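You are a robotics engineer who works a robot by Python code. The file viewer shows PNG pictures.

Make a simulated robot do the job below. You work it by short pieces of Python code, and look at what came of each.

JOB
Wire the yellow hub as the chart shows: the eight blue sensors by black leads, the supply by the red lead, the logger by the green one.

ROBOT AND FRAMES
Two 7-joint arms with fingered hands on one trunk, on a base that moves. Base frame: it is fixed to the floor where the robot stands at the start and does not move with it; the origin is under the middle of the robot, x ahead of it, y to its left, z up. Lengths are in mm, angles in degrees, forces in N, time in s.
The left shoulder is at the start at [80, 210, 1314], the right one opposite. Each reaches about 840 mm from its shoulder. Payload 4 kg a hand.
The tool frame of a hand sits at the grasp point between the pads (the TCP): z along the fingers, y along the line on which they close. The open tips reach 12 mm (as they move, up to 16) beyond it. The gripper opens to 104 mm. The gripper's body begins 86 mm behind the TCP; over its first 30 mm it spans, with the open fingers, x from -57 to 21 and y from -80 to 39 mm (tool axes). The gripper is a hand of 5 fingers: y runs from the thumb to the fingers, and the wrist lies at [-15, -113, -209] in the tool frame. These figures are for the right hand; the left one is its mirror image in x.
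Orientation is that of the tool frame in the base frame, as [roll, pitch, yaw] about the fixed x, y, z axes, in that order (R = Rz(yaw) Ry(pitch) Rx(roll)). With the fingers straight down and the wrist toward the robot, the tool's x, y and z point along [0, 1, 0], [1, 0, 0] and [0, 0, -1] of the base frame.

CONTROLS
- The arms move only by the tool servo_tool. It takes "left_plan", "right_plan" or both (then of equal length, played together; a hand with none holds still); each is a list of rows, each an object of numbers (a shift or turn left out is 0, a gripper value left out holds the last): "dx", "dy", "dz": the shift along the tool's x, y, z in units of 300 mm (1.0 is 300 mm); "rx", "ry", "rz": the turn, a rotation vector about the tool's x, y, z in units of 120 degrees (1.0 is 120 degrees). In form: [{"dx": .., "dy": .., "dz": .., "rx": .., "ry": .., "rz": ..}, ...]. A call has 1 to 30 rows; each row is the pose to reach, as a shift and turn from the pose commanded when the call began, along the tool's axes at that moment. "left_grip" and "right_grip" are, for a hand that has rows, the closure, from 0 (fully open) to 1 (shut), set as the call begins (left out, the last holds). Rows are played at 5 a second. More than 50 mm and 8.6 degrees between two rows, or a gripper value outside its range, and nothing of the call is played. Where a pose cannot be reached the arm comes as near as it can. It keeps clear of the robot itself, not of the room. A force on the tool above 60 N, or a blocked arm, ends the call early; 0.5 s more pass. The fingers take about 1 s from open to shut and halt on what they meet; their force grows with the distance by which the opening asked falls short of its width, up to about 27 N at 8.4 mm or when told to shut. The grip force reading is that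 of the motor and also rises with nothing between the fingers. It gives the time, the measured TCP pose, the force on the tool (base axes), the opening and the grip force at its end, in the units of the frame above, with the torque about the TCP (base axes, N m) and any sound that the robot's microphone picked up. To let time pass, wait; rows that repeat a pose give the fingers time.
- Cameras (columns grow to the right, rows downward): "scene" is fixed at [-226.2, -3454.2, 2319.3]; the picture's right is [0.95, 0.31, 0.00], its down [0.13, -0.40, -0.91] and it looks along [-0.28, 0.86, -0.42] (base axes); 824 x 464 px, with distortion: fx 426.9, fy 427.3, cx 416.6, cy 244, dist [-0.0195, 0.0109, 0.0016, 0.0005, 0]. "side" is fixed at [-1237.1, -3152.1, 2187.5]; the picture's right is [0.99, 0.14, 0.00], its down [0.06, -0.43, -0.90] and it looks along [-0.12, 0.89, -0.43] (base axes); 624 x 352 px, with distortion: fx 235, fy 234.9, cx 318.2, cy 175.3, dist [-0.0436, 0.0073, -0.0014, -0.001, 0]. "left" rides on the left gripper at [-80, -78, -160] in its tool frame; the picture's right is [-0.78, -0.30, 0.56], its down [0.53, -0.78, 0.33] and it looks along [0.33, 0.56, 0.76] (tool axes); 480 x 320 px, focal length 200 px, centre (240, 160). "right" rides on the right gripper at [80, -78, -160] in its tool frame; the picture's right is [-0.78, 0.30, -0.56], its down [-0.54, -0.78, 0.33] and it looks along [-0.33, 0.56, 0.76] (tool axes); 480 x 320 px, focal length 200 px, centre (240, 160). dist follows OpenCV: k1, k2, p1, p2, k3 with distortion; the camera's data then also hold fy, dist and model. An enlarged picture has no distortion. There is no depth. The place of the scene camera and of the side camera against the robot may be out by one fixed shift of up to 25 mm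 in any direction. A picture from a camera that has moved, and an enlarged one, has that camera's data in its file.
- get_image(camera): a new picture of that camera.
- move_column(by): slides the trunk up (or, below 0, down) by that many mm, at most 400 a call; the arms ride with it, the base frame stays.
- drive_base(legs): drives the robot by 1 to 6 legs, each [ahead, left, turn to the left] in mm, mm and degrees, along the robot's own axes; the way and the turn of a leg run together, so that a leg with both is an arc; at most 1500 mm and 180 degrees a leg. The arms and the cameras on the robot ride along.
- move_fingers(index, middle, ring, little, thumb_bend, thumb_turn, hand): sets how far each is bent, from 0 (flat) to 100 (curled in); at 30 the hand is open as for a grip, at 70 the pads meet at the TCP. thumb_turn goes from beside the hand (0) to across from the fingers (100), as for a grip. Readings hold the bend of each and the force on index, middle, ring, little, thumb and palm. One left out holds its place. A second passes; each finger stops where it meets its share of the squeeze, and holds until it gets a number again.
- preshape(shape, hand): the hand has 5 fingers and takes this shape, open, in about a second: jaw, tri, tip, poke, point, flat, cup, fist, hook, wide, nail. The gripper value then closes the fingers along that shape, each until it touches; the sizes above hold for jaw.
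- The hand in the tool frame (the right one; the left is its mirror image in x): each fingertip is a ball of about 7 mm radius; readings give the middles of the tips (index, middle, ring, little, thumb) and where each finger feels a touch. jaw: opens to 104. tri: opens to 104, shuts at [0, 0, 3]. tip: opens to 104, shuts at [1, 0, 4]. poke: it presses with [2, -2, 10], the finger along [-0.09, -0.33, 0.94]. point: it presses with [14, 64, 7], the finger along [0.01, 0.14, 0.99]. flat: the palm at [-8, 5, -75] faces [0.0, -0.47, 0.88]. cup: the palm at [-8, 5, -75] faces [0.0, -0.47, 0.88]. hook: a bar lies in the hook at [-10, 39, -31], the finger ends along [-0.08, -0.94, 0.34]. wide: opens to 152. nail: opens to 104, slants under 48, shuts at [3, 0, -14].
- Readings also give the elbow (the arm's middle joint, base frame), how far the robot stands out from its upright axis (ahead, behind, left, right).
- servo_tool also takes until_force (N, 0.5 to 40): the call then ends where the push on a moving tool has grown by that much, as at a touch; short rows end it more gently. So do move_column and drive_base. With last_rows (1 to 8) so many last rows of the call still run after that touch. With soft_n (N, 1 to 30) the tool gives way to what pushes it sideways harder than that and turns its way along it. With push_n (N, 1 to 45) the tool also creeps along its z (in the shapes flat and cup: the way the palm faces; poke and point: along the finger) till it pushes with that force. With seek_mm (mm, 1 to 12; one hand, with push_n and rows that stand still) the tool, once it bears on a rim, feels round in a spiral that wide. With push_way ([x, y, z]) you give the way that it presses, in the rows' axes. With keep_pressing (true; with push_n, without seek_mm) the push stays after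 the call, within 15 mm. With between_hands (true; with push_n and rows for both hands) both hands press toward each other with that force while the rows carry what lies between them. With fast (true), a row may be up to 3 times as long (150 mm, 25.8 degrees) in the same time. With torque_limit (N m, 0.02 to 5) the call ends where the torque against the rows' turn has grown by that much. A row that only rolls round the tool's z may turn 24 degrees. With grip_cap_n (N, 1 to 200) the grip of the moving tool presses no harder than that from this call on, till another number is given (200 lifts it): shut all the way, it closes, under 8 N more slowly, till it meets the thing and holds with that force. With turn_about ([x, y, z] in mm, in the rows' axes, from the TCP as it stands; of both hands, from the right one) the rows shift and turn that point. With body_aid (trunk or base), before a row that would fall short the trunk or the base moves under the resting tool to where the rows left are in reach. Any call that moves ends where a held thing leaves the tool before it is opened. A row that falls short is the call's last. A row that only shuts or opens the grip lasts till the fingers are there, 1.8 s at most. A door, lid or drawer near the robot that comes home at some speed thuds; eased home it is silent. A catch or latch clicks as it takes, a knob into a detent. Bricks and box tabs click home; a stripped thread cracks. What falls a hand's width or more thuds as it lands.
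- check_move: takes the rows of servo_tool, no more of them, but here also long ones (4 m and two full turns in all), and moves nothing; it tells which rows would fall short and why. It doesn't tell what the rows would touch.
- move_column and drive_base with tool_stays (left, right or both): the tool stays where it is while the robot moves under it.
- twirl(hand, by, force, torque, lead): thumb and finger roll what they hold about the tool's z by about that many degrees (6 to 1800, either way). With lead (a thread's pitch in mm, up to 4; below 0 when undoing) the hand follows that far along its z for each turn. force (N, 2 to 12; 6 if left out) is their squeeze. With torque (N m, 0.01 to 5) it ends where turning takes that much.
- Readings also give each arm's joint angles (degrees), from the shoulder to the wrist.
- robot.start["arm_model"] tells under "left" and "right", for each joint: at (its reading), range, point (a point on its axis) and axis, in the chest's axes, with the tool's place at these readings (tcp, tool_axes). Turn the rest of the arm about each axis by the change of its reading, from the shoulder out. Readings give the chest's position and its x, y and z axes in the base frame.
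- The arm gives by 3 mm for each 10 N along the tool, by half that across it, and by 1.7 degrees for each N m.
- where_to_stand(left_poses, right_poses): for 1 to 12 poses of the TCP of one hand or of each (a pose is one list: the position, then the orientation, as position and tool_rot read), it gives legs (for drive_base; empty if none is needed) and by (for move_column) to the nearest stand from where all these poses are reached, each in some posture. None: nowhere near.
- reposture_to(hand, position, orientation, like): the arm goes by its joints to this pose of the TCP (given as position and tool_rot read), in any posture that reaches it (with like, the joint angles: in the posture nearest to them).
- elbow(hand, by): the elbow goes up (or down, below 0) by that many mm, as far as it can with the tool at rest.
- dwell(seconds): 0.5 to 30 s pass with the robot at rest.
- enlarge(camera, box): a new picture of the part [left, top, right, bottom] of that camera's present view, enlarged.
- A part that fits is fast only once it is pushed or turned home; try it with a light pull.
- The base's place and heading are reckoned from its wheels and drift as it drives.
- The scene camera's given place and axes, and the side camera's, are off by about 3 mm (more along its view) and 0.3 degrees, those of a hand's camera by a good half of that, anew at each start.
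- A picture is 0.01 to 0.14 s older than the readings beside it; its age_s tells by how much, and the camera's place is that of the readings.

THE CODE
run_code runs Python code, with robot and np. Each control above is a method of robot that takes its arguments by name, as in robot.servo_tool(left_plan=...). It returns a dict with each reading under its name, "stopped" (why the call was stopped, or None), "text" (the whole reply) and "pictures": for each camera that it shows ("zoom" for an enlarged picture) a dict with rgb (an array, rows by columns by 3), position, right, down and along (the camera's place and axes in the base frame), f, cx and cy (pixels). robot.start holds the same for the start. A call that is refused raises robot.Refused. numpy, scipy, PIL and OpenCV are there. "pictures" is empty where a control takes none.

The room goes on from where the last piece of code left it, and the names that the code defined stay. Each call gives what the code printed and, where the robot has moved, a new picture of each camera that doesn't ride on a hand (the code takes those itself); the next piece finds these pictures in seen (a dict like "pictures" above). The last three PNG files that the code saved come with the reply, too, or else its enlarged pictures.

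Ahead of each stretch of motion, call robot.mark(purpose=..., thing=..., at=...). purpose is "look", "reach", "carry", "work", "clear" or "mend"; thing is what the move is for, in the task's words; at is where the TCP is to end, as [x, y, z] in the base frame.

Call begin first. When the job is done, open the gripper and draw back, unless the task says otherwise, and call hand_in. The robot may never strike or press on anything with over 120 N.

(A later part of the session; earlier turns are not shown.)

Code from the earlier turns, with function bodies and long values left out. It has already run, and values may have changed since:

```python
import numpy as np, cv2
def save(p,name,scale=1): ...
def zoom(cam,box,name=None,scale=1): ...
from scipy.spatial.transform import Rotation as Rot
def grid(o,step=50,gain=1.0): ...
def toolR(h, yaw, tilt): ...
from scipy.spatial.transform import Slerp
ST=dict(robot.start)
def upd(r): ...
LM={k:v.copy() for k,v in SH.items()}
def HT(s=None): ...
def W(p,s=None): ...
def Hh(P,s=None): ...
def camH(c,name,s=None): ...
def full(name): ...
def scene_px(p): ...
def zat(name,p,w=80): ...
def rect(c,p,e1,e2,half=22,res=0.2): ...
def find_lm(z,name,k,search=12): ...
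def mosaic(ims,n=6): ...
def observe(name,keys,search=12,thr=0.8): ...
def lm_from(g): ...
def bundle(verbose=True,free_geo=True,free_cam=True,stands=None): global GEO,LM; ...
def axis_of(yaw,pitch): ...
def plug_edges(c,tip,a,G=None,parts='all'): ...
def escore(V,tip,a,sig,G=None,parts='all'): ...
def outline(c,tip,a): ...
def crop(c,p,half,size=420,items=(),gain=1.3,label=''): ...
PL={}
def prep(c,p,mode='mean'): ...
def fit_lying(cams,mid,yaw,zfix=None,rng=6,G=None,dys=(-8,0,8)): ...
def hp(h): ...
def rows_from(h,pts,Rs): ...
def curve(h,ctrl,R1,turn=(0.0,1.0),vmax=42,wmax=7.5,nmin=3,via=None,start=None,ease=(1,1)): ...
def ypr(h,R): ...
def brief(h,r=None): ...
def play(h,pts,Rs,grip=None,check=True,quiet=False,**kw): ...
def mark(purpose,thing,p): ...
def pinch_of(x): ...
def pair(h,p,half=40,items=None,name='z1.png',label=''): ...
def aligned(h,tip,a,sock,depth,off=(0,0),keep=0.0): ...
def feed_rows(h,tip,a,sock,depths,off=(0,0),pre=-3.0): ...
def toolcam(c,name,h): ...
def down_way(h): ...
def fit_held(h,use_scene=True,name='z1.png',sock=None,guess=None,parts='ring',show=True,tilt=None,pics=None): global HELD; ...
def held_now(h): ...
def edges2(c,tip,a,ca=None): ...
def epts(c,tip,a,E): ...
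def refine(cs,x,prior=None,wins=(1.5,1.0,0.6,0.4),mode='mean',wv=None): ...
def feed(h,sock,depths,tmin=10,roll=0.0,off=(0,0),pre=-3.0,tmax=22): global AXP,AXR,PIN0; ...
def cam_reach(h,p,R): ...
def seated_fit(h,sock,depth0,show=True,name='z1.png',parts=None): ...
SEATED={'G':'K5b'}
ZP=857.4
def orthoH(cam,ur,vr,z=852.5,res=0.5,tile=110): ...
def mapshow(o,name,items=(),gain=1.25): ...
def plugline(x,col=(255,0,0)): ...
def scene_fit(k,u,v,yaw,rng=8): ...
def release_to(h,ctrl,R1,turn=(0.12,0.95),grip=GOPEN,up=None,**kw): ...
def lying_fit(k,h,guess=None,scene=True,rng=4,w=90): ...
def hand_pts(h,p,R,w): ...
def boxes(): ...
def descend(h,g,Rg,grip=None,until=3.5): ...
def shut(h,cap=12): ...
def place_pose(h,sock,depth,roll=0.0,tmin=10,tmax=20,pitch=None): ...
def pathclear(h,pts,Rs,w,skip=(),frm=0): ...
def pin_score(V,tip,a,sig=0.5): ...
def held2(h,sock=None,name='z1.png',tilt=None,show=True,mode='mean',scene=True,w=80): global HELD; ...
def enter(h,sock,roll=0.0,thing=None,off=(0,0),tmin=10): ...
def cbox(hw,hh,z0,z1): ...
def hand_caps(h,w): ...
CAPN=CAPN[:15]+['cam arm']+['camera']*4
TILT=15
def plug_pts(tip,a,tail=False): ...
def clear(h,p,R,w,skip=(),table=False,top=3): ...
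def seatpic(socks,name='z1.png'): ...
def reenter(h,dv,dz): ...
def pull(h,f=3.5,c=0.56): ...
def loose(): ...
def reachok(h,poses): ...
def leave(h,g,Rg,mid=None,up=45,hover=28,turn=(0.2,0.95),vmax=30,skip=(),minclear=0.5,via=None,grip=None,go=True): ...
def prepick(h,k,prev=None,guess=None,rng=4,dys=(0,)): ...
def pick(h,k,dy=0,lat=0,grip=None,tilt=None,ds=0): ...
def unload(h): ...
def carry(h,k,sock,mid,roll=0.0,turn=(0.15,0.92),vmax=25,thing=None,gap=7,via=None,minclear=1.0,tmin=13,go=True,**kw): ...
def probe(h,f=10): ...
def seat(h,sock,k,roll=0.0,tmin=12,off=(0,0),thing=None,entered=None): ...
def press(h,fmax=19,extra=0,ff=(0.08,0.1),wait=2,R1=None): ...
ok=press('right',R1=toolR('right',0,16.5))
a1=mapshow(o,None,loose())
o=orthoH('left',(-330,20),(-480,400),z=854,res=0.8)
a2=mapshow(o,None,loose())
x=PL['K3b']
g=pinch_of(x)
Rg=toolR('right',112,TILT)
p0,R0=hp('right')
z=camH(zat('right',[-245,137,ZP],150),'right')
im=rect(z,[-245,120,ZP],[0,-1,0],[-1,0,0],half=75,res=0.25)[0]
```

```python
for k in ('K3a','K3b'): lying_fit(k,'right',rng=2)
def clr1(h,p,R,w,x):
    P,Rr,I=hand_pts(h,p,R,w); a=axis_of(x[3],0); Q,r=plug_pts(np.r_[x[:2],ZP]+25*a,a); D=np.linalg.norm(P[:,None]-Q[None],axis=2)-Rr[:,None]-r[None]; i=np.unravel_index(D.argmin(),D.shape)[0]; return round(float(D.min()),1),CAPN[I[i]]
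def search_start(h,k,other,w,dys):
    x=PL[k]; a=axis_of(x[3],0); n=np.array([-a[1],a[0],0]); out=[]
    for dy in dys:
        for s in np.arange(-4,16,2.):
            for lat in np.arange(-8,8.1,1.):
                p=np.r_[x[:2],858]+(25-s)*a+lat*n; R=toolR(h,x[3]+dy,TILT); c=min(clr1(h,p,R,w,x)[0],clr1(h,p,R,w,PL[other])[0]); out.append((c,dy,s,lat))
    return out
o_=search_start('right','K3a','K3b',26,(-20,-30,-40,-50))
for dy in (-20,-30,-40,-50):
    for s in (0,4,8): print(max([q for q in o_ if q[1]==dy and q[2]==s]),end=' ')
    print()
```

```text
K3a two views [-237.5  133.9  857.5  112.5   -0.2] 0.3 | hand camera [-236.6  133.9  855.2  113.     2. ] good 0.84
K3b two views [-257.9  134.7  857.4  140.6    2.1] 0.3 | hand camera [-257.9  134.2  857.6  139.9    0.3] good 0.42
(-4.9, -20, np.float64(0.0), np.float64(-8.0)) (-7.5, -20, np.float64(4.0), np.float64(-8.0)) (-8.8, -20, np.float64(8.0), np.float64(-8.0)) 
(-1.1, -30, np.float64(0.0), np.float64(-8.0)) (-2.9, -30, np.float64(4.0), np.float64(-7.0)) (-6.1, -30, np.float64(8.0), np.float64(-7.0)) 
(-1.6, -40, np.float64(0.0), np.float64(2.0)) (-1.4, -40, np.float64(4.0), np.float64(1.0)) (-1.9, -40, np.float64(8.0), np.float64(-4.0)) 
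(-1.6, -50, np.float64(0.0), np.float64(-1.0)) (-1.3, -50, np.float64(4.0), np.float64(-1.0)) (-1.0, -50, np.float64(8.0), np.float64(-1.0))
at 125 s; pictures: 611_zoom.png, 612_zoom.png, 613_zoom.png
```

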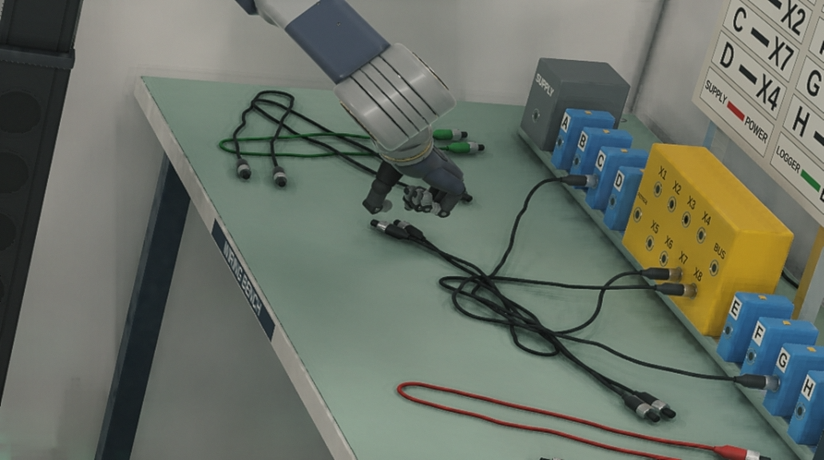

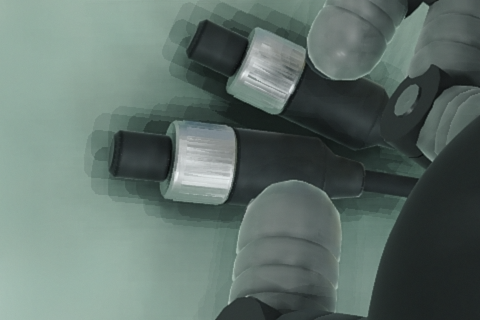

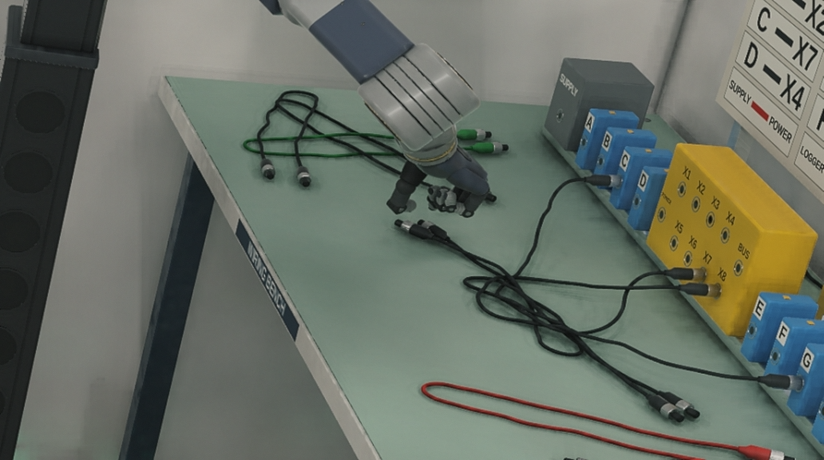

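```python
PL['K3a']=np.array([-237.3,134.1,ZP,112,0.]); PL['K3b']=np.array([-260,131.6,ZP,130.7,0.])
def search_start(h,k,other,w,dys,z=861,tilt=13,ss=(0,3,6,9)):
    x=PL[k]; a=axis_of(x[3],0); n=np.array([-a[1],a[0],0]); 
    for dy in dys:
        for s in ss:
            out=[]
            for lat in np.arange(-8,8.1,1.):
                p=np.r_[x[:2],z]+(25-s)*a+lat*n; R=toolR(h,x[3]+dy,tilt); c=min(clr1(h,p,R,w,x),clr1(h,p,R,w,PL[other])); out.append((c,dy,s,float(lat)))
            print(max(out),end=' ')
        print()
search_start('right','K3a','K3b',22,(-30,-40,-50)); search_start('right','K3a','K3b',26,(-30,-40,-50))
search_start('right','K3b','K3a',22,(20,30,40))
g=pinch_of(PL['K3b']); print(reachok('right',[(g,toolR('right',y,13)) for y in (130,150,170)]))
```

```text
((2.1, 'middle'), -30, 0, -7.0) ((-0.2, 'thumb tip'), -30, 3, -6.0) ((-2.4, 'thumb mid'), -30, 6, -6.0) ((-4.0, 'thumb mid'), -30, 9, -8.0) 
((1.8, 'middle'), -40, 0, -8.0) ((1.7, 'middle'), -40, 3, -3.0) ((1.0, 'thumb tip'), -40, 6, -3.0) ((-1.0, 'thumb tip'), -40, 9, -3.0) 
((1.7, 'middle'), -50, 0, -5.0) ((1.7, 'middle'), -50, 3, -5.0) ((0.6, 'thumb tip'), -50, 6, -4.0) ((-0.8, 'thumb tip'), -50, 9, -3.0) 
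((2.3, 'middle'), -30, 0, -8.0) ((0.6, 'thumb tip'), -30, 3, -8.0) ((-1.7, 'thumb mid'), -30, 6, -8.0) ((-3.6, 'thumb mid'), -30, 9, -7.0) 
((1.8, 'middle'), -40, 0, -1.0) ((1.8, 'middle'), -40, 3, -1.0) ((1.6, 'thumb tip'), -40, 6, -4.0) ((0.0, 'thumb tip'), -40, 9, -5.0) 
((1.8, 'middle'), -50, 0, -4.0) ((1.7, 'middle'), -50, 3, -4.0) ((1.8, 'middle'), -50, 6, -4.0) ((1.0, 'thumb tip'), -50, 9, -3.0) 
((3.3, 'thumb tip'), 20, 0, 1.0) ((3.3, 'middle'), 20, 3, 2.0) ((3.3, 'middle'), 20, 6, 2.0) ((3.3, 'index tip'), 20, 9, 2.0) 
((3.4, 'middle'), 30, 0, 4.0) ((3.3, 'middle'), 30, 3, 4.0) ((2.9, 'index tip'), 30, 6, 3.0) ((2.2, 'index tip'), 30, 9, 3.0) 
((3.6, 'middle'), 40, 0, 6.0) ((3.0, 'index tip'), 40, 3, 5.0) ((1.8, 'index tip'), 40, 6, 4.0) ((1.2, 'index tip'), 40, 9, 3.0) 
every row is in reach
at 125 s; pictures: scene, side
```

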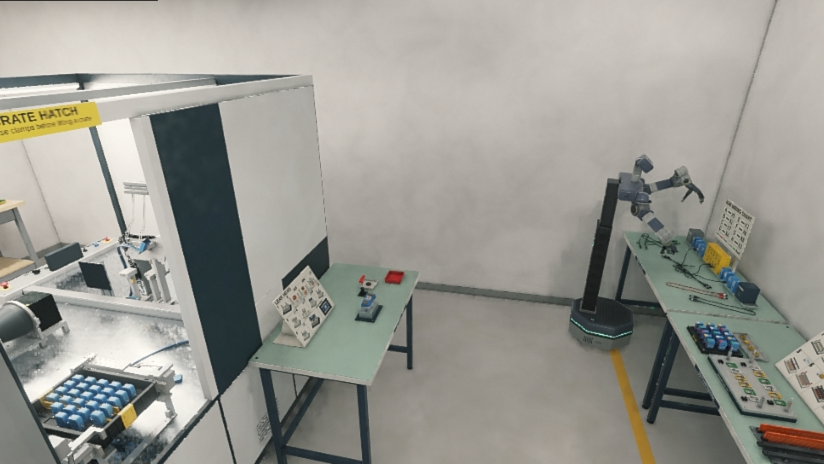

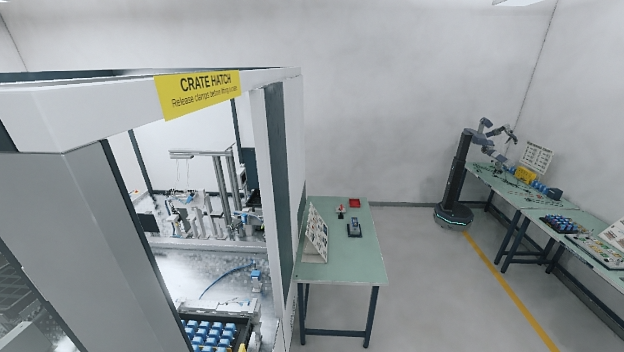

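```python
x=PL['K3b']; a=axis_of(x[3],0); n=np.array([-a[1],a[0],0]); Rr_=np.r_[x[:2],861]-27*a
for psi in (151,160):
    for lat in (8,12,16,20,24):
        s='psi %d lat %d: '%(psi,lat)
        for sx in (9,15,21,27,31):
            p=np.r_[x[:2],861 if sx<30 else 858]+(25-sx)*a+lat*n; s+=' %5.1f'%clr1('right',p,toolR('right',psi,13),22,PL['K3a'])[0]
        print(s)
```

```text
psi 151 lat 8:    4.6   1.3  -3.9  -7.3 -10.0
psi 151 lat 12:    3.4   1.7  -3.3  -6.4  -9.5
psi 151 lat 16:    2.8   3.0  -1.2  -3.7  -8.1
psi 151 lat 20:    2.9   2.9   1.7  -1.8  -5.6
psi 151 lat 24:    3.8   3.5   3.6   0.8  -3.0
psi 160 lat 8:    4.8   4.5   0.8  -4.3  -9.1
psi 160 lat 12:    3.8   4.2   1.8  -2.7  -6.1
psi 160 lat 16:    3.0   3.1   3.1   0.0  -3.0
psi 160 lat 20:    2.9   2.8   2.9   3.0  -0.2
psi 160 lat 24:    3.6   3.1   3.0   3.4   0.4
at 125 s; pictures: none, as the robot has not moved
```

```python
TILT=13
def at(x,s,lat,z): a=axis_of(x[3],0); return np.r_[x[:2],z]+(25-s)*a+lat*np.array([-a[1],a[0],0])
x=PL['K3b']; st=at(x,9,2,860.7); R1=toolR('right',151,TILT); p0,R0=hp('right')
pts,Rs=curve('right',[st+[0,0,30],st+[0,0,22],st],R1,turn=(0,0.6),vmax=8,ease=(1,0))
p2,R2=curve('right',[at(x,10,16,860.5),at(x,18,23,860.5),at(x,31,24,860.3)],toolR('right',158,TILT),vmax=4.5,start=(st,R1),ease=(0,1))
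pts+=p2; Rs+=R2; print(len(pts),[clr1('right',p,R,22,PL['K3a'])[0] for p,R in zip(pts,Rs)])
r=play('right',pts,Rs,until_force=4)
def topview(h,p,half=70,res=0.25,w=150,items=()):
    z=camH(zat(h,p,w),h); im,g_=rect(z,p,[0,-1,0],[-1,0,0],half=half,res=res); o=dict(img=im,x1=p[0]+half,y1=p[1]+half,res=res)
    im=grid(o,step=20,gain=1.4)
    for it in items:
        P=np.atleast_2d(it[0]); q=np.c_[(o['y1']-P[:,1])/res,(o['x1']-P[:,0])/res]; cv2.polylines(im,[np.round(q*16).astype(np.int32)],False,it[1],1,cv2.LINE_AA,4)
    return im
p,R=hp('right'); save(topview('right',np.r_[p[:2],ZP],half=60),'z1.png')
```

```text
19 [23.2, 22.1, 20.5, 19.5, 18.8, 16.9, 12.6, 7.7, 4.1, 4.5, 3.8, 2.9, 2.4, 2.3, 2.7, 2.8, 2.7, 2.2, 1.8]
right t=129.0 pinch [-274.2  110.6  859.6] yaw/tilt/roll [157.6  12.9  -0.3] F [-0.1 -0.6  1.7] T [ 0.04 -0.1  -0.05] w 21.5 gf 0.1
   tips [2.4, 17.7, -13.0] [2.4, -19.5, -15.2] ff [0.1, 0.0, 1.9, 0.0, 0.1, 0.0] q [  30   93 -147  100    3   13   80] elbow [-324. -172. 1296.]
   >> right_touch: [-, -, [-32.3, 25.2, -28.3], -, -] | right joints allow a turn about the tool's z of: [170.0, -340.0]
at 129 s; pictures: scene, side, z1.png
```

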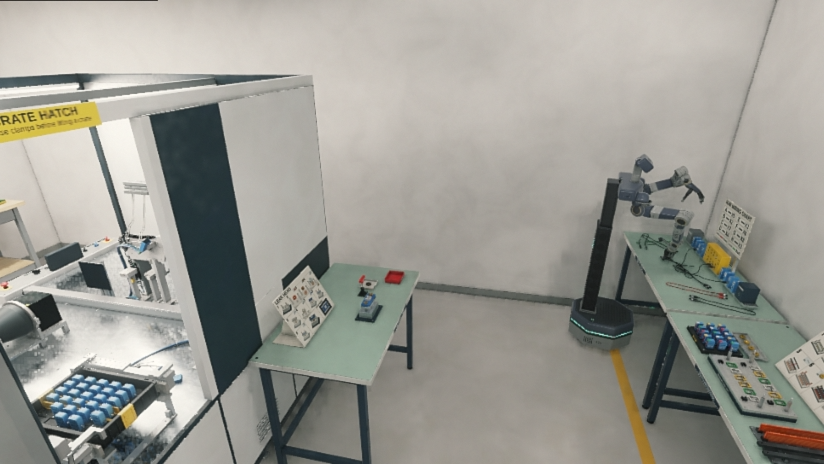

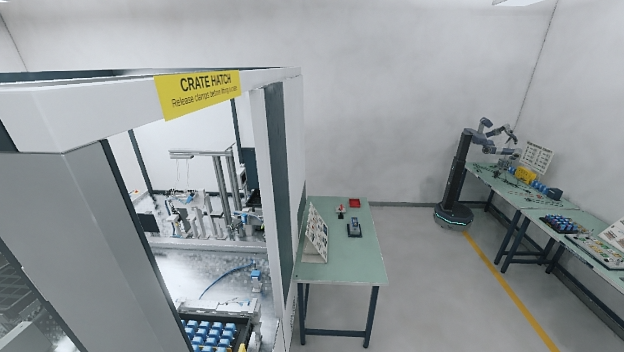

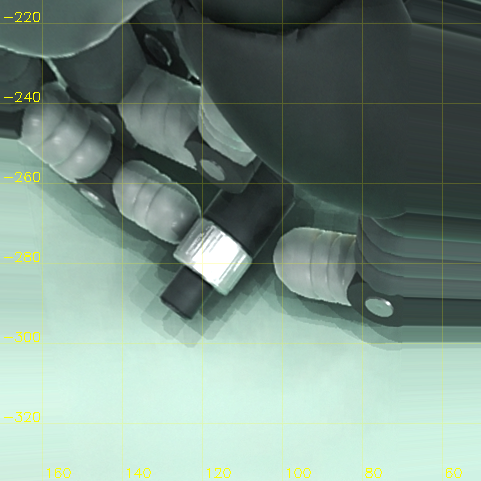

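```python
_hc2=hand_caps
def hand_caps(h,w):
    C=_hc2(h,w); s=np.array([1 if h=='right' else -1,1,1])
    C[8]=(np.array([-26,2,-38.5])*s,np.array([-28,27,-36.3])*s,8); return C
x0=np.array([-272,112,ZP,143,0.]); c=camH(zat('right',x0[:3]+[-8,6,0],80),'right')
y=np.r_[x0[:3]+10*axis_of(143,0),143,0]; y,good,sd,M=refine([c],y,lambda y:np.array([(y[2]-ZP)/0.7]*8+[y[4]/2]*4),wins=(2,1.2,0.6)); x=np.r_[y[:3]-10*axis_of(y[3],0),y[3],0]; print(x.round(1),good); PL['K3b']=x
for psi in (150,155,160):
  for tl in (8,):
    for lat in (0,2,4):
        p=at(x,29.5,lat,857.5); R=toolR('right',psi,tl); print(psi,tl,lat,clr1('right',p,R,21.5,PL['K3a']),clr1('right',p,R,21.5,x))
save(crop(c,x[:3],35,400,outline(c,x[:3]+25*axis_of(x[3],0),axis_of(x[3],0))),'z1.png')
```

```text
[-271.6  112.3  857.6  144.     0. ] 0.8375
150 8 0 (-7.8, 'index mid') (1.5, 'middle')
150 8 2 (-6.5, 'index mid') (0.8, 'middle')
150 8 4 (-5.0, 'index mid') (-0.2, 'index tip')
155 8 0 (-6.0, 'index mid') (1.9, 'middle')
155 8 2 (-4.7, 'index mid') (1.1, 'middle')
155 8 4 (-3.1, 'index mid') (-0.4, 'index tip')
160 8 0 (-3.4, 'index mid') (1.8, 'thumb tip')
160 8 2 (-2.2, 'index mid') (0.9, 'index tip')
160 8 4 (-0.9, 'index mid') (-1.0, 'index tip')
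at 129 s; pictures: z1.png
```

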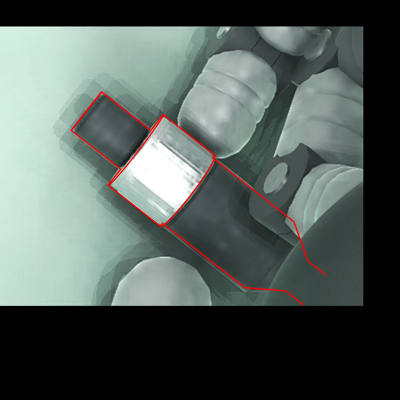

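```python
TILT=9
g=at(x,29.5,8,857.3); Rg=toolR('right',156,TILT); print(clr1('right',g,Rg,21.5,PL['K3a']))
p0,R0=hp('right'); sl=Slerp([0,1],Rot.from_matrix([R0,Rg]))
pts=[np.r_[p0[:2]+(g[:2]-p0[:2])*f,z] for f,z in ((0.3,860.6),(0.65,860.8),(1,860.3),(1,859),(1,857.8),(1,856.6))]; Rs=[sl(f).as_matrix() for f in (0.4,0.8,1,1,1,1)]
r=play('right',pts,Rs,until_force=3.5)
if hp('right')[0][2]<859.5 and max(ST['right_finger forces'][1:4])<0.6:
    shut('right'); held2('right',scene=False)
else:
    p,R=hp('right'); save(topview('right',np.r_[p[:2],ZP],half=60),'z1.png')
```

```text
(0.0, 'index mid')
right t=130.9 pinch [-271.9  104.2  857.9] yaw/tilt/roll [156.4   9.3   0.3] F [ 0.3 -0.1  3.2] T [-0.04  0.03  0.05] w 21.0 gf 0.1
   tips [1.9, 18.5, -14.2] [2.4, -19.5, -15.2] ff [0.8, 0.0, 0.0, 0.0, 2.2, 0.0] q [  33   92 -146  102    2    9   78] elbow [-334. -186. 1286.]
   >> right_touch: [[0.9, 17.6, -6.6], -, -, -, [-1.7, -20.8, -8.0]] | right joints allow a turn about the tool's z of: [170.0, -290.0]
right t=131.6 pinch [-271.8  104.3  858. ] yaw/tilt/roll [156.3   9.3   0.2] F [0.2 0.1 1.7] T [0.01 0.01 0.01] w 13.2 gf 11.9
   tips [3.2, 13.3, -12.6] [2.1, -14.8, -15.2] ff [2.2, 0.0, 0.0, 0.1, 2.0, 0.1] q [  33   92 -146  102    2    9   78] elbow [-334. -187. 1289.]
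   >> right_touch: [[4.4, 10.0, -11.1], -, -, -, [0.0, -9.6, -12.7]] | right joints allow a turn about the tool's z of: [170.0, -290.0]
held: tip [-299.   119.9  857.4] yaw,pitch [148.5  -1.4] good 0.93 grip pt [-1.  -0.2] s 31.5 in-hand yaw,pitch [ 7.8 10.6]
at 132 s; pictures: scene, side, z1.png
```

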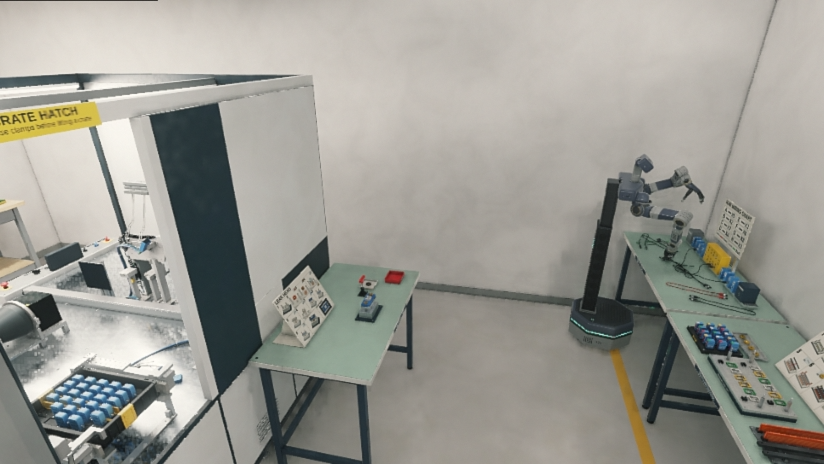

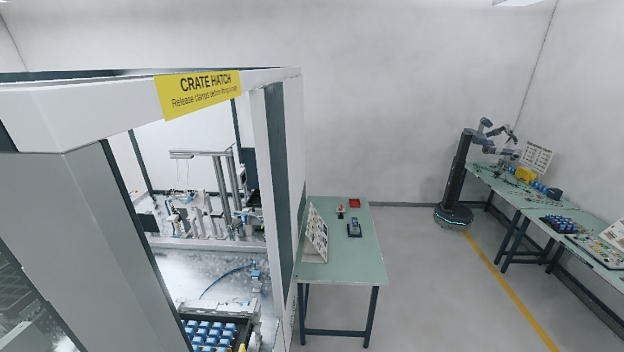

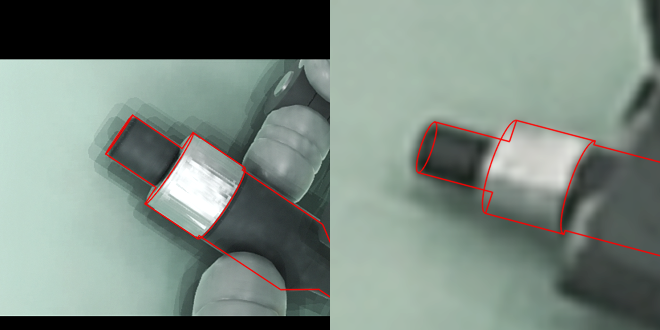

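```python
CUR='K3b'; p0,R0=hp('right')
m1=np.array([-175,165,935.]); R1=toolR('right',88,13)
pts,Rs=curve('right',[p0+[0,0,55],np.array([-235,150,930.]),m1],R1,turn=(0.15,1.0),vmax=22,ease=(1,1))
pts=[p0,p0]+pts; Rs=[R0,R0]+Rs
m2=np.array([-72,212,962.]); R2=toolR('right',48,14)
pb,Rb=curve('right',[m2],R2,vmax=14,start=(m1,R1))
e,Re=place_pose('right','D',-7,tmin=13); pc,Rc=curve('right',[e+[-10,5,35],e],toolR('right',0,13),vmax=14,start=(m2,R2))
print(pathclear('right',pts+pb+pc,Rs+Rb+Rc,12,skip=(CUR,),frm=4))
print(reachok('right',list(zip(pts+pb+pc,Rs+Rb+Rc))[::2]+[(e+[35,0,0],Re)]))
mark('carry','black lead plug to sensor D',e+[18,0,0])
r=play('right',pts,Rs,grip=1.0,grip_cap_n=14)
if 'left the tool' not in r['text']:
    pb,Rb=curve('right',[m2],R2,vmax=14); r=play('right',pb,Rb,until_force=6)
zs_=zoom('scene',[655,235,735,295],'z1.png',1.2)
```

```text
[(14.4, 'in C', 'thumb mid', 35), (24.8, 'K3a', 'index mid', 4), (29.4, 'D', 'thumb tip', 35)]
every row is in reach
right t=135.7 pinch [-174.6  164.4  934.4] yaw/tilt/roll [87.8 12.7 -0.3] F [ 0.3 -0.  -0.4] T [0.04 0.02 0.  ] w 10.5 gf 6.6
   tips [3.2, 12.1, -13.6] [2.5, -14.5, -15.3] ff [5.3, 0.1, 0.0, 0.0, 5.3, 0.0] q [  26   85 -122  112   28  -56  112] elbow [-313. -160. 1250.]
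   >> right_touch: [[3.8, 7.5, -13.6], -, -, -, [2.5, -7.4, -15.4]] | right joints allow a turn about the tool's z of: [110.0, -360.0]
right t=141.3 pinch [-72.2 213.2 962.8] yaw/tilt/roll [48.  14.3  0.2] F [-0.2 -0.7 -0.1] T [-0.   -0.01  0.  ] w 10.4 gf 6.3
   tips [3.2, 12.1, -13.6] [2.5, -14.5, -15.3] ff [5.3, 0.1, 0.1, 0.1, 5.3, 0.0] q [   0   82 -105   84   44  -84  130] elbow [-249.  -43. 1223.]
   >> right_touch: [[4.4, 6.3, -14.8], -, -, -, [1.6, -8.7, -15.9]] | right joints allow a turn about the tool's z of: [90.0, -260.0]
at 141 s; pictures: scene, side, z1.png
```

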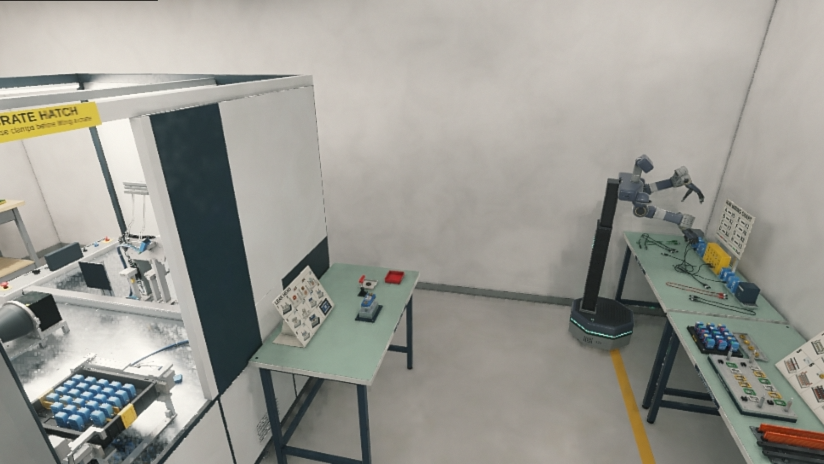

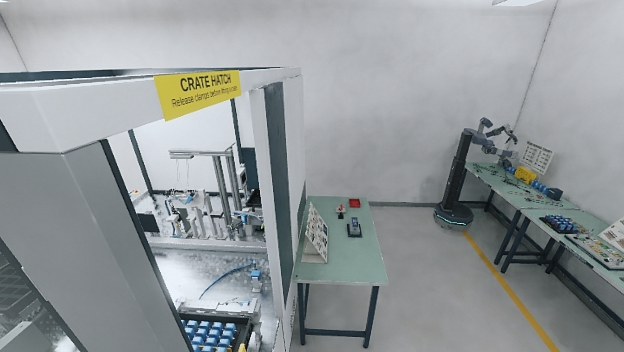

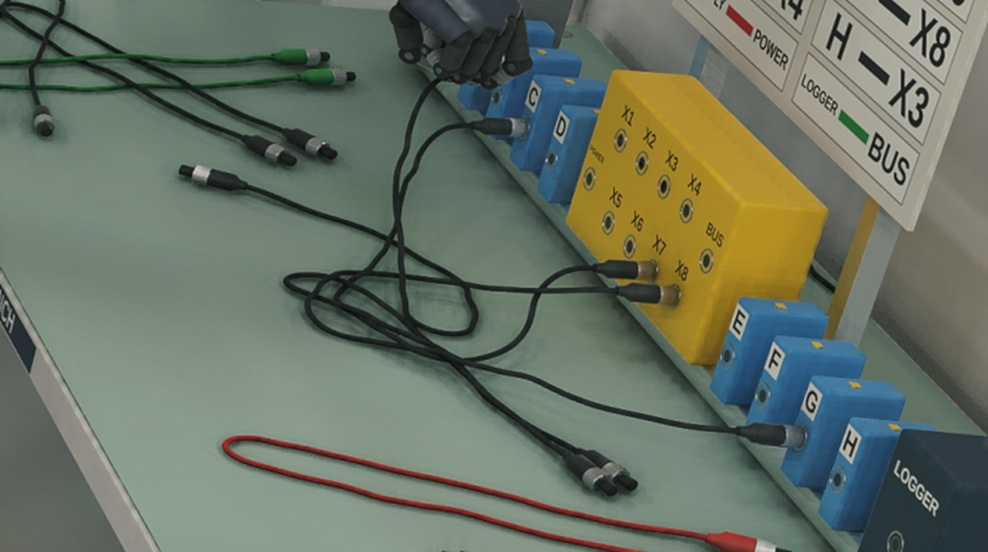

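```python
import inspect
src=inspect.getsource(held2) if False else None
held2('right',scene=False,show=False)
tip,a=carry('right',CUR,'D',lambda p,e:[e+[-14,4,40]],turn=(0,0.8),vmax=16,thing='black lead plug to sensor D')
```

```text
held: tip [-49.  235.2 965.3] yaw,pitch [42.5  5.2] good 0.76 grip pt [-0.5  0.5] s 32.1 in-hand yaw,pitch [5.5 9. ]  
rows 10 path clearance [(16.1, 'in C', 'thumb mid', 9), (29.4, 'hub', 'index base', 9), (30.7, 'D', 'index tip', 9)]
right t=147.8 pinch [-38.9 173.1 901.4] yaw/tilt/roll [ 5.9 12.8  0. ] F [-0.5 -0.1  0.2] T [-0.02 -0.01 -0.01] w 10.4 gf 6.8
   tips [3.2, 12.1, -13.6] [2.5, -14.5, -15.3] ff [5.2, 0.0, 0.0, 0.1, 5.3, 0.0] q [-14  72 -98  49  50 -96 148] elbow [-259.   29. 1178.]
   >> right_touch: [[4.7, 6.2, -13.2], -, -, -, [2.2, -7.6, -15.0]] | right joints allow a turn about the tool's z of: [60.0, -250.0]
held: tip [ -7.8 172.1 903. ] yaw,pitch [1.4 3.3] good 0.56 grip pt [1.8 0.3] s 30.9 in-hand yaw,pitch [4.5 9.5] scene: +1.8 along the ray (score 0.34) tip-socket [-7.8 -1.5 -1.5]
at 148 s; pictures: scene, side, z1.png
```

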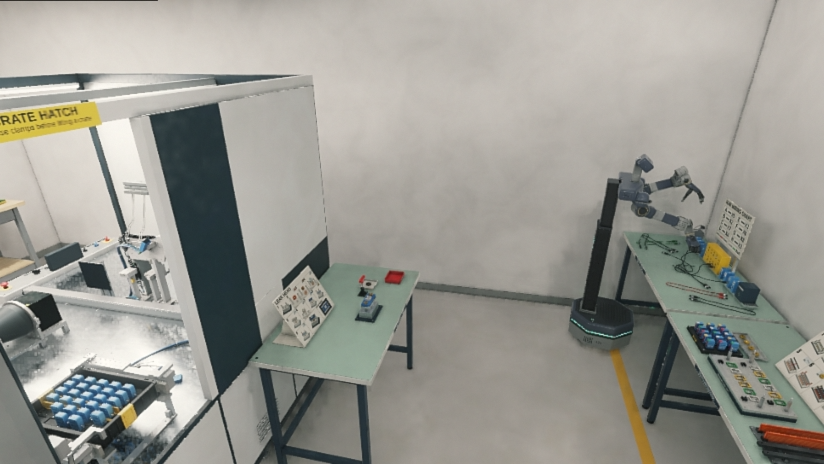

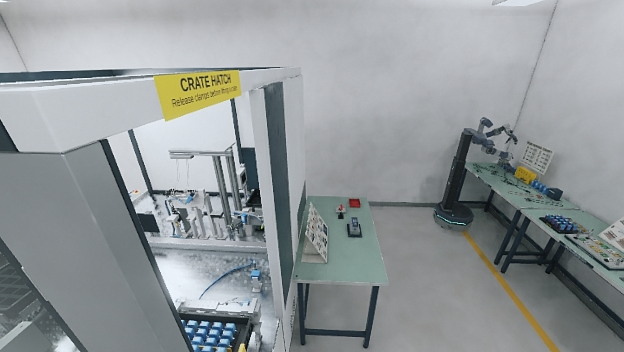

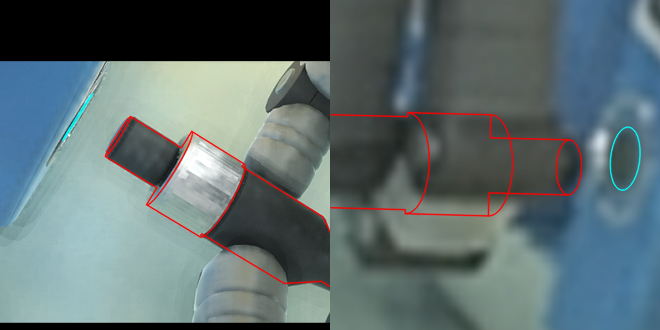

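```python
ob,ib=observe('right',['ledD','ledC'],search=5,thr=0.8); save(mosaic(ib,2),'z2.png')
ok=seat('right','D',CUR,thing='black lead plug into sensor D')
_=seated_fit('right','D',11)
```

```text
right ledD 0.9 [-1.   0.4] | right ledC 0.89 [-0.   0.4] | 
clearance at home [(9.2, 'hub', 'index base'), (9.9, 'D', 'index tip'), (10.7, 'in C', 'thumb mid')]
right t=149.9 pinch [-27.8 172.5 906.1] yaw/tilt/roll [ 4.1 12.2  0.3] F [-3.4 -1.2 -0.9] T [ 0.03 -0.01  0.  ] w 10.5 gf 14.1
   tips [3.3, 11.1, -14.8] [2.0, -13.9, -14.3] ff [9.8, 0.0, 0.0, 0.0, 9.0, 0.0] q [-17  73 -97  43  51 -95 146] elbow [-257.   47. 1179.]
   >> right_touch: [[3.6, 7.7, -15.2], -, -, -, [1.6, -8.3, -16.1]] | right joints allow a turn about the tool's z of: [40.0, -230.0]
depth 3.3 off axis [-3.   1.4]
right t=152.7 pinch [-19.3 175.6 905.3] yaw/tilt/roll [ 4.  12.1  0.3] F [-7.3 -2.9 -1.1] T [ 0.03 -0.1  -0.03] w 8.7 gf 27.1
   tips [4.1, 11.5, -14.2] [2.5, -14.0, -16.4] ff [25.4, 0.0, 0.1, 0.1, 22.6, 0.0] q [-19  73 -96  38  51 -94 144] elbow [-257.   53. 1178.]
   >> right_touch: [[3.6, 7.3, -14.2], -, -, -, [1.8, -7.8, -16.2]] | right joints allow a turn about the tool's z of: [30.0, -220.0] | heard: snap | stopped in row 12 (right hand): the force on the tool changed by as much as was asked; the commanded pose now lies on the row's line, as far along as the tool got
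depth 11.8 off axis [0.1 0.6]
pull: mean force [ 2.4 -0.3  0.7] moved [-2.  -1.1 -1.1] depth 9.8 []
SEATED D
D seat: tip-socket [11.1 -0.  -0.2] yaw,pitch [-1.   0.4] good 0.38 sd [0.2 0.3 0.7 0.5 0.8]
at 154 s; pictures: scene, side, z2.png, z1.png
```

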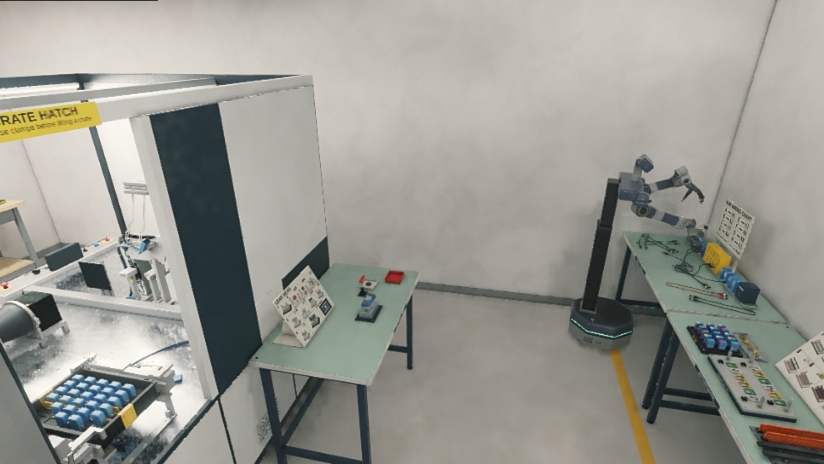

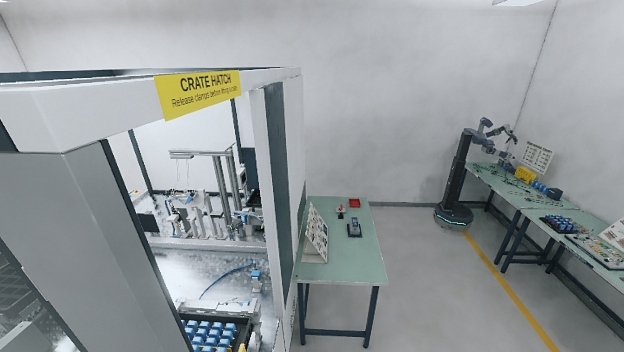

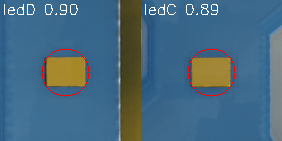

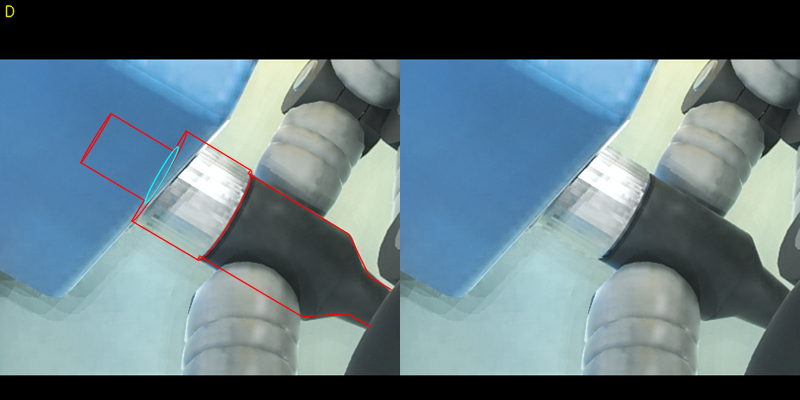

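```python
o=orthoH('scene',(-420,20),(-480,400),z=856,res=0.8); a1=mapshow(o,None,loose())
o=orthoH('left',(-330,20),(-480,400),z=854,res=0.8); a2=mapshow(o,None,loose()); save(np.vstack([a1,a2]),'z1.png')
```

```text
at 154 s; pictures: z1.png
```

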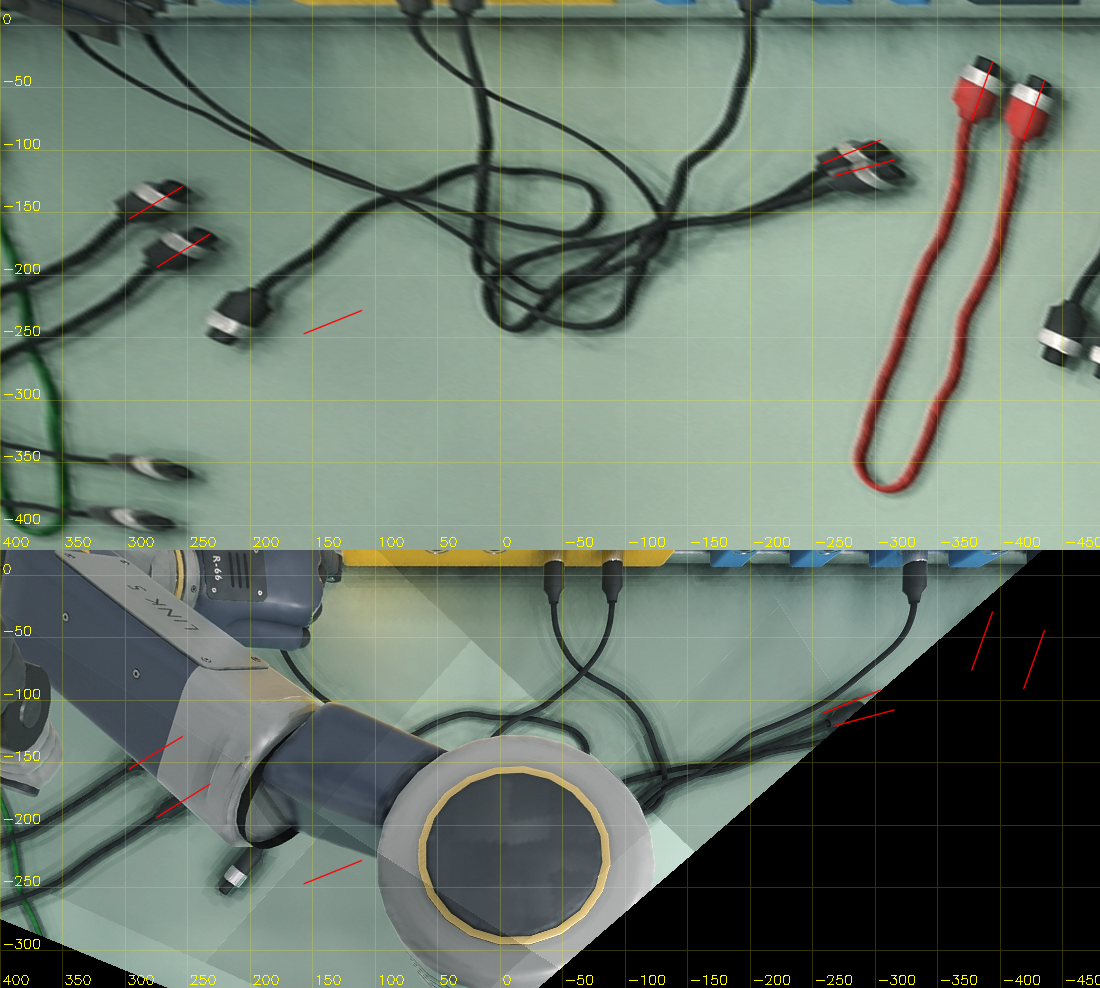

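```python
CUR='K3a'; TILT=13; x=scene_fit(CUR,-232,207,142,rng=8); g=pinch_of(x); Rg=toolR('right',x[3],TILT); p0,R0=hp('right')
res_=reachok('right',[(p0+[-20,0,50],R0),(g+[0,0,30],Rg),(g,Rg),(np.array([-150,80,960]),toolR('right',60,14)),(LM['X4']+[-40,0,0],toolR('right',0,14)),(LM['X4']+[-3,0,0],toolR('right',0,14))]); print(res_)
print(clear('right',LM['X4']+[-15,0,0],toolR('right',0,13),21))
if res_.startswith('every'):
    mark('reach','third black lead, other plug (for X4)',g)
    leave('right',g,Rg,skip=('in D',),mid=[p0+[-70,0,70],g+[0,0,80]]); prepick('right',CUR,'D')
```

```text
K3a [-234.2  206.2  857.4  142.1    0.7] 0.51
every row is in reach
[(6.1, 'hub', 'thumb tip'), (21.4, 'chart', 'camera'), (47.0, 'in X7', 'thumb tip')]
rows 24 path clearance [(17.8, 'K3a', 'thumb tip', 23), (20.9, 'in C', 'thumb mid', 1), (25.3, 'hub', 'index base', 1)]
right t=160.3 pinch [-231.6  202.8  886.2] yaw/tilt/roll [142.1  12.9   0.3] F [-0.4  0.1 -0.2] T [0.   0.04 0.01] w 21.6 gf 0.1
   tips [1.5, 18.3, -14.6] [3.0, -18.3, -14.5] ff [0.0, 0.0, 0.1, 0.0, 0.0, 0.0] q [  19   92 -138  101   29   -6   78] elbow [-288. -127. 1291.]
   >> right joints allow a turn about the tool's z of: [160.0, -360.0]
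K3a two views [-234.4  206.2  857.4  140.6    0.2] 0.41 | hand camera [-234.4  206.2  857.4  141.     1. ] good 0.89
footprint 0 [(12.4, 'K1b', 'index base'), (50.2, 'K1a', 'index base'), (69.2, 'in D', 'knuckles')]
at 160 s; pictures: scene, side, z1.png
```

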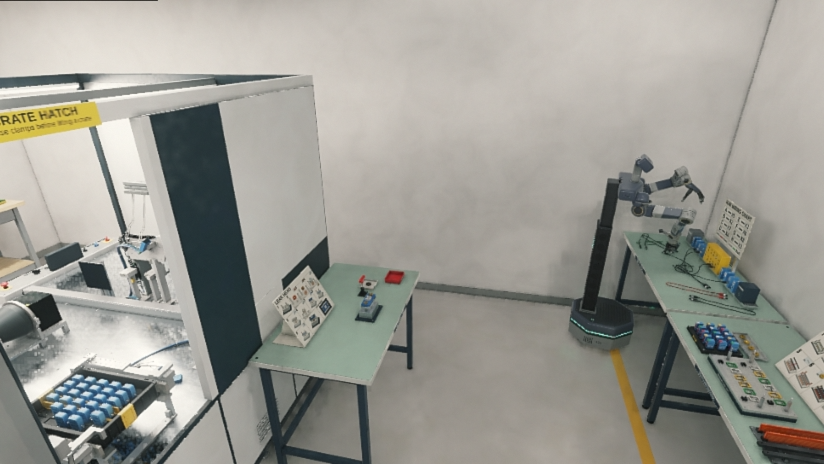

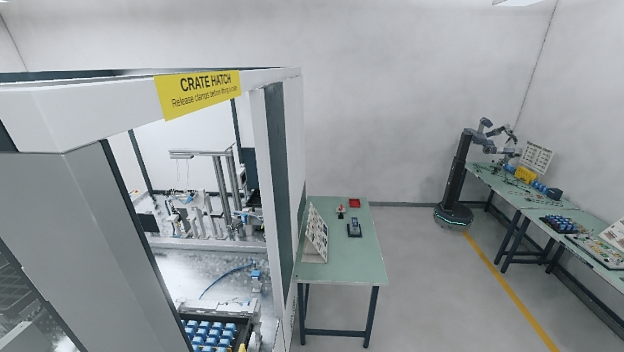

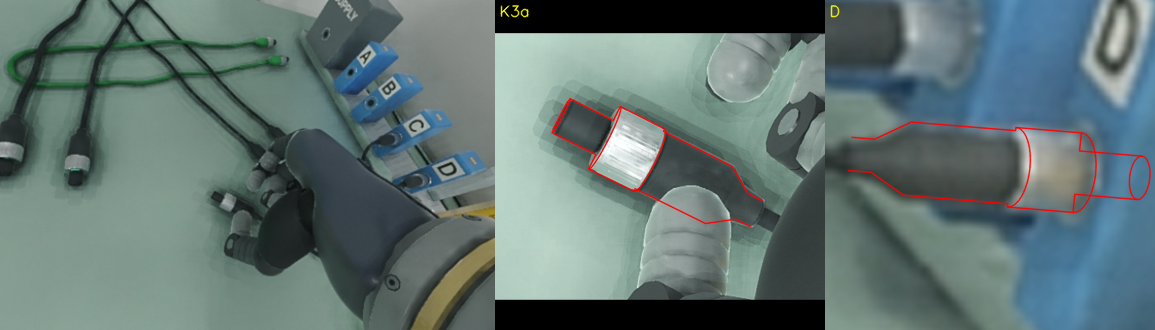

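```python
def shut(h,cap=13):
    r=upd(robot.servo_tool(**{h+'_plan':[{},{}],h+'_grip':1.0},grip_cap_n=cap,push_n=2.5,push_way=down_way(h))); brief(h,r); return r
if pick('right',CUR):
    tip,a=carry('right',CUR,'X4',lambda p,e:[p+[0,0,110],np.array([-190,20,990.]),e+[-50,0,5]],vmax=28,turn=(0.1,0.9),thing='black lead plug to hub socket X4')
```

```text
right t=162.8 pinch [-228.3  203.6  857.1] yaw/tilt/roll [140.8  13.   -0. ] F [0.3 0.3 1.4] T [-0.02  0.02  0.01] w 21.4 gf 0.0
   tips [1.5, 18.3, -14.6] [1.8, -18.3, -14.8] ff [0.1, 0.0, 0.1, 0.0, 1.7, 0.0] q [  19   86 -138   97   28   -7   76] elbow [-286. -129. 1261.]
   >> right_touch: [-, -, -, -, [-1.7, -20.1, -6.6]] | right joints allow a turn about the tool's z of: [160.0, -330.0] | stopped in row 10 (right hand): the force on the tool changed by as much as was asked; the commanded pose now lies on the row's line, as far along as the tool got
right t=163.9 pinch [-227.6  200.6  856.7] yaw/tilt/roll [140.9  13.    0.1] F [ 0.9 -0.2  0.5] T [ 0.    0.02 -0.01] w 11.0 gf 5.7
   tips [4.4, 11.7, -13.6] [2.4, -13.9, -16.3] ff [5.1, 0.0, 0.1, 0.0, 4.5, 0.0] q [  19   86 -138   97   28   -7   76] elbow [-289. -132. 1259.]
   >> left_mean force: [-0.01, -0.01, -0.06] | right_mean force: [0.09, 0.11, 0.7] | right_touch: [[3.9, 8.2, -12.4], -, -, -, [2.9, -7.9, -14.9]] | right joints allow a turn about the tool's z of: [160.0, -330.0]
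held: tip [-254.5  220.3  857.4] yaw,pitch [141.2   0.1] good 0.84 grip pt [-1.5 -0.6] s 33.5 in-hand yaw,pitch [-0.4 12.9]  
rows 25 path clearance [(31.3, 'hub', 'thumb tip', 24), (46.2, 'chart', 'camera', 24), (48.4, 'in X7', 'thumb tip', 24)]
right t=170.1 pinch [-41.9 -52.8 966.1] yaw/tilt/roll [-0.2 12.9  0.1] F [-0.   0.6 -0.3] T [ 0.01  0.03 -0.02] w 10.8 gf 5.8
   tips [2.5, 10.9, -13.7] [3.4, -14.4, -14.7] ff [5.1, 0.0, 0.0, 0.1, 5.2, 0.0] q [ 24  79 -99  74  47 -97 139] elbow [-309. -153. 1210.]
   >> right_touch: [[4.0, 6.8, -14.2], -, -, -, [3.2, -8.5, -14.6]] | right joints allow a turn about the tool's z of: [70.0, -360.0]
held: tip [ -9.7 -54.3 969.3] yaw,pitch [-2.3  4.1] good 0.66 grip pt [ 0.1 -0.9] s 32.5 in-hand yaw,pitch [2.1 8.8] scene: +3.0 along the ray (score 0.74) tip-socket [-9.7 -0.6  1.9]
at 170 s; pictures: scene, side, z1.png
```

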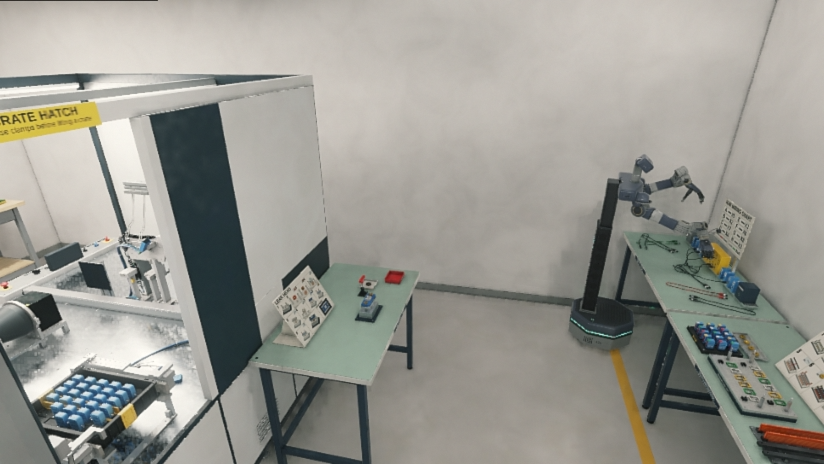

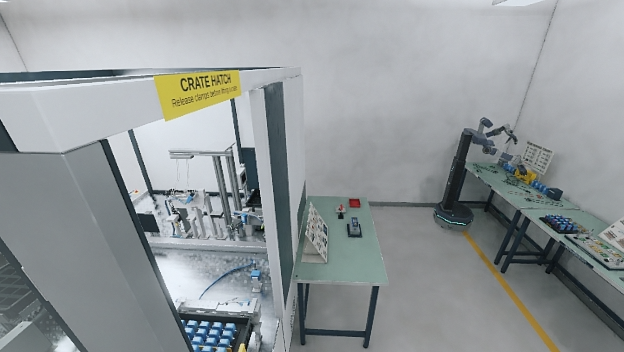

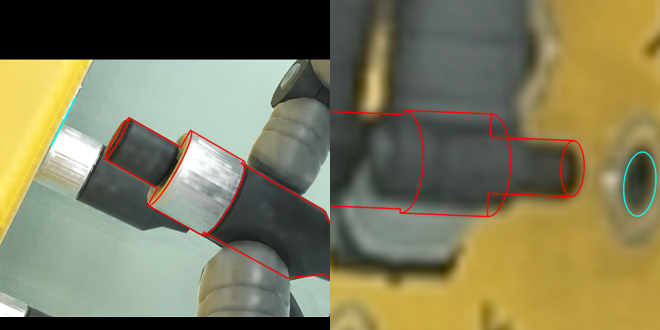

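```python
ok=seat('right','X4',CUR,off=(0.2,0.3),thing='black lead plug into hub socket X4')
if ok:
    o=orthoH('scene',(-420,20),(-560,400),z=856,res=0.8); mapshow(o,'z1.png',loose())
else: pair('right',LM['X4']+[-10,0,0],half=25)
```

```text
clearance at home [(10.8, 'hub', 'thumb tip'), (25.7, 'chart', 'camera'), (47.4, 'in X7', 'thumb tip')]
right t=172.6 pinch [-28.2 -54.2 968.7] yaw/tilt/roll [ 2.  11.9  0.2] F [-1.5 -0.6 -1.2] T [ 0.05  0.01 -0.05] w 9.6 gf 12.5
   tips [3.8, 11.3, -14.1] [2.7, -13.1, -14.8] ff [11.3, 0.0, 0.0, 0.0, 11.1, 0.0] q [ 22  80 -99  71  48 -95 135] elbow [-302. -146. 1213.]
   >> right_touch: [[4.1, 6.8, -13.7], -, -, -, [1.8, -8.0, -15.0]] | right joints allow a turn about the tool's z of: [80.0, -110.0] | stopped in row 8 (right hand): the force on the tool changed by as much as was asked; the commanded pose now lies on the row's line, as far along as the tool got
depth 4.1 off axis [-0.9  1.8]
right t=175.8 pinch [-18.2 -52.7 969.1] yaw/tilt/roll [ 1.8 12.1  0.2] F [-7.8 -0.5 -1. ] T [ 0.01 -0.13 -0.02] w 8.4 gf 26.6
   tips [2.8, 11.6, -13.3] [0.8, -11.1, -17.0] ff [24.3, 0.0, 0.1, 0.0, 23.4, 0.0] q [ 20  79 -97  68  47 -95 133] elbow [-300. -138. 1208.]
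   >> right_touch: [[2.9, 7.7, -14.4], -, -, -, [0.6, -7.1, -16.3]] | right joints allow a turn about the tool's z of: [80.0, -220.0] | heard: snap | stopped in row 13 (right hand): the force on the tool changed by as much as was asked; the commanded pose now lies on the row's line, as far along as the tool got
depth 14.1 off axis [0.6 2.2]
pull: mean force [ 2.6 -0.4  0.4] moved [-1.4  1.  -2.4] depth 12.7 []
SEATED X4
at 177 s; pictures: scene, side, z1.png
```

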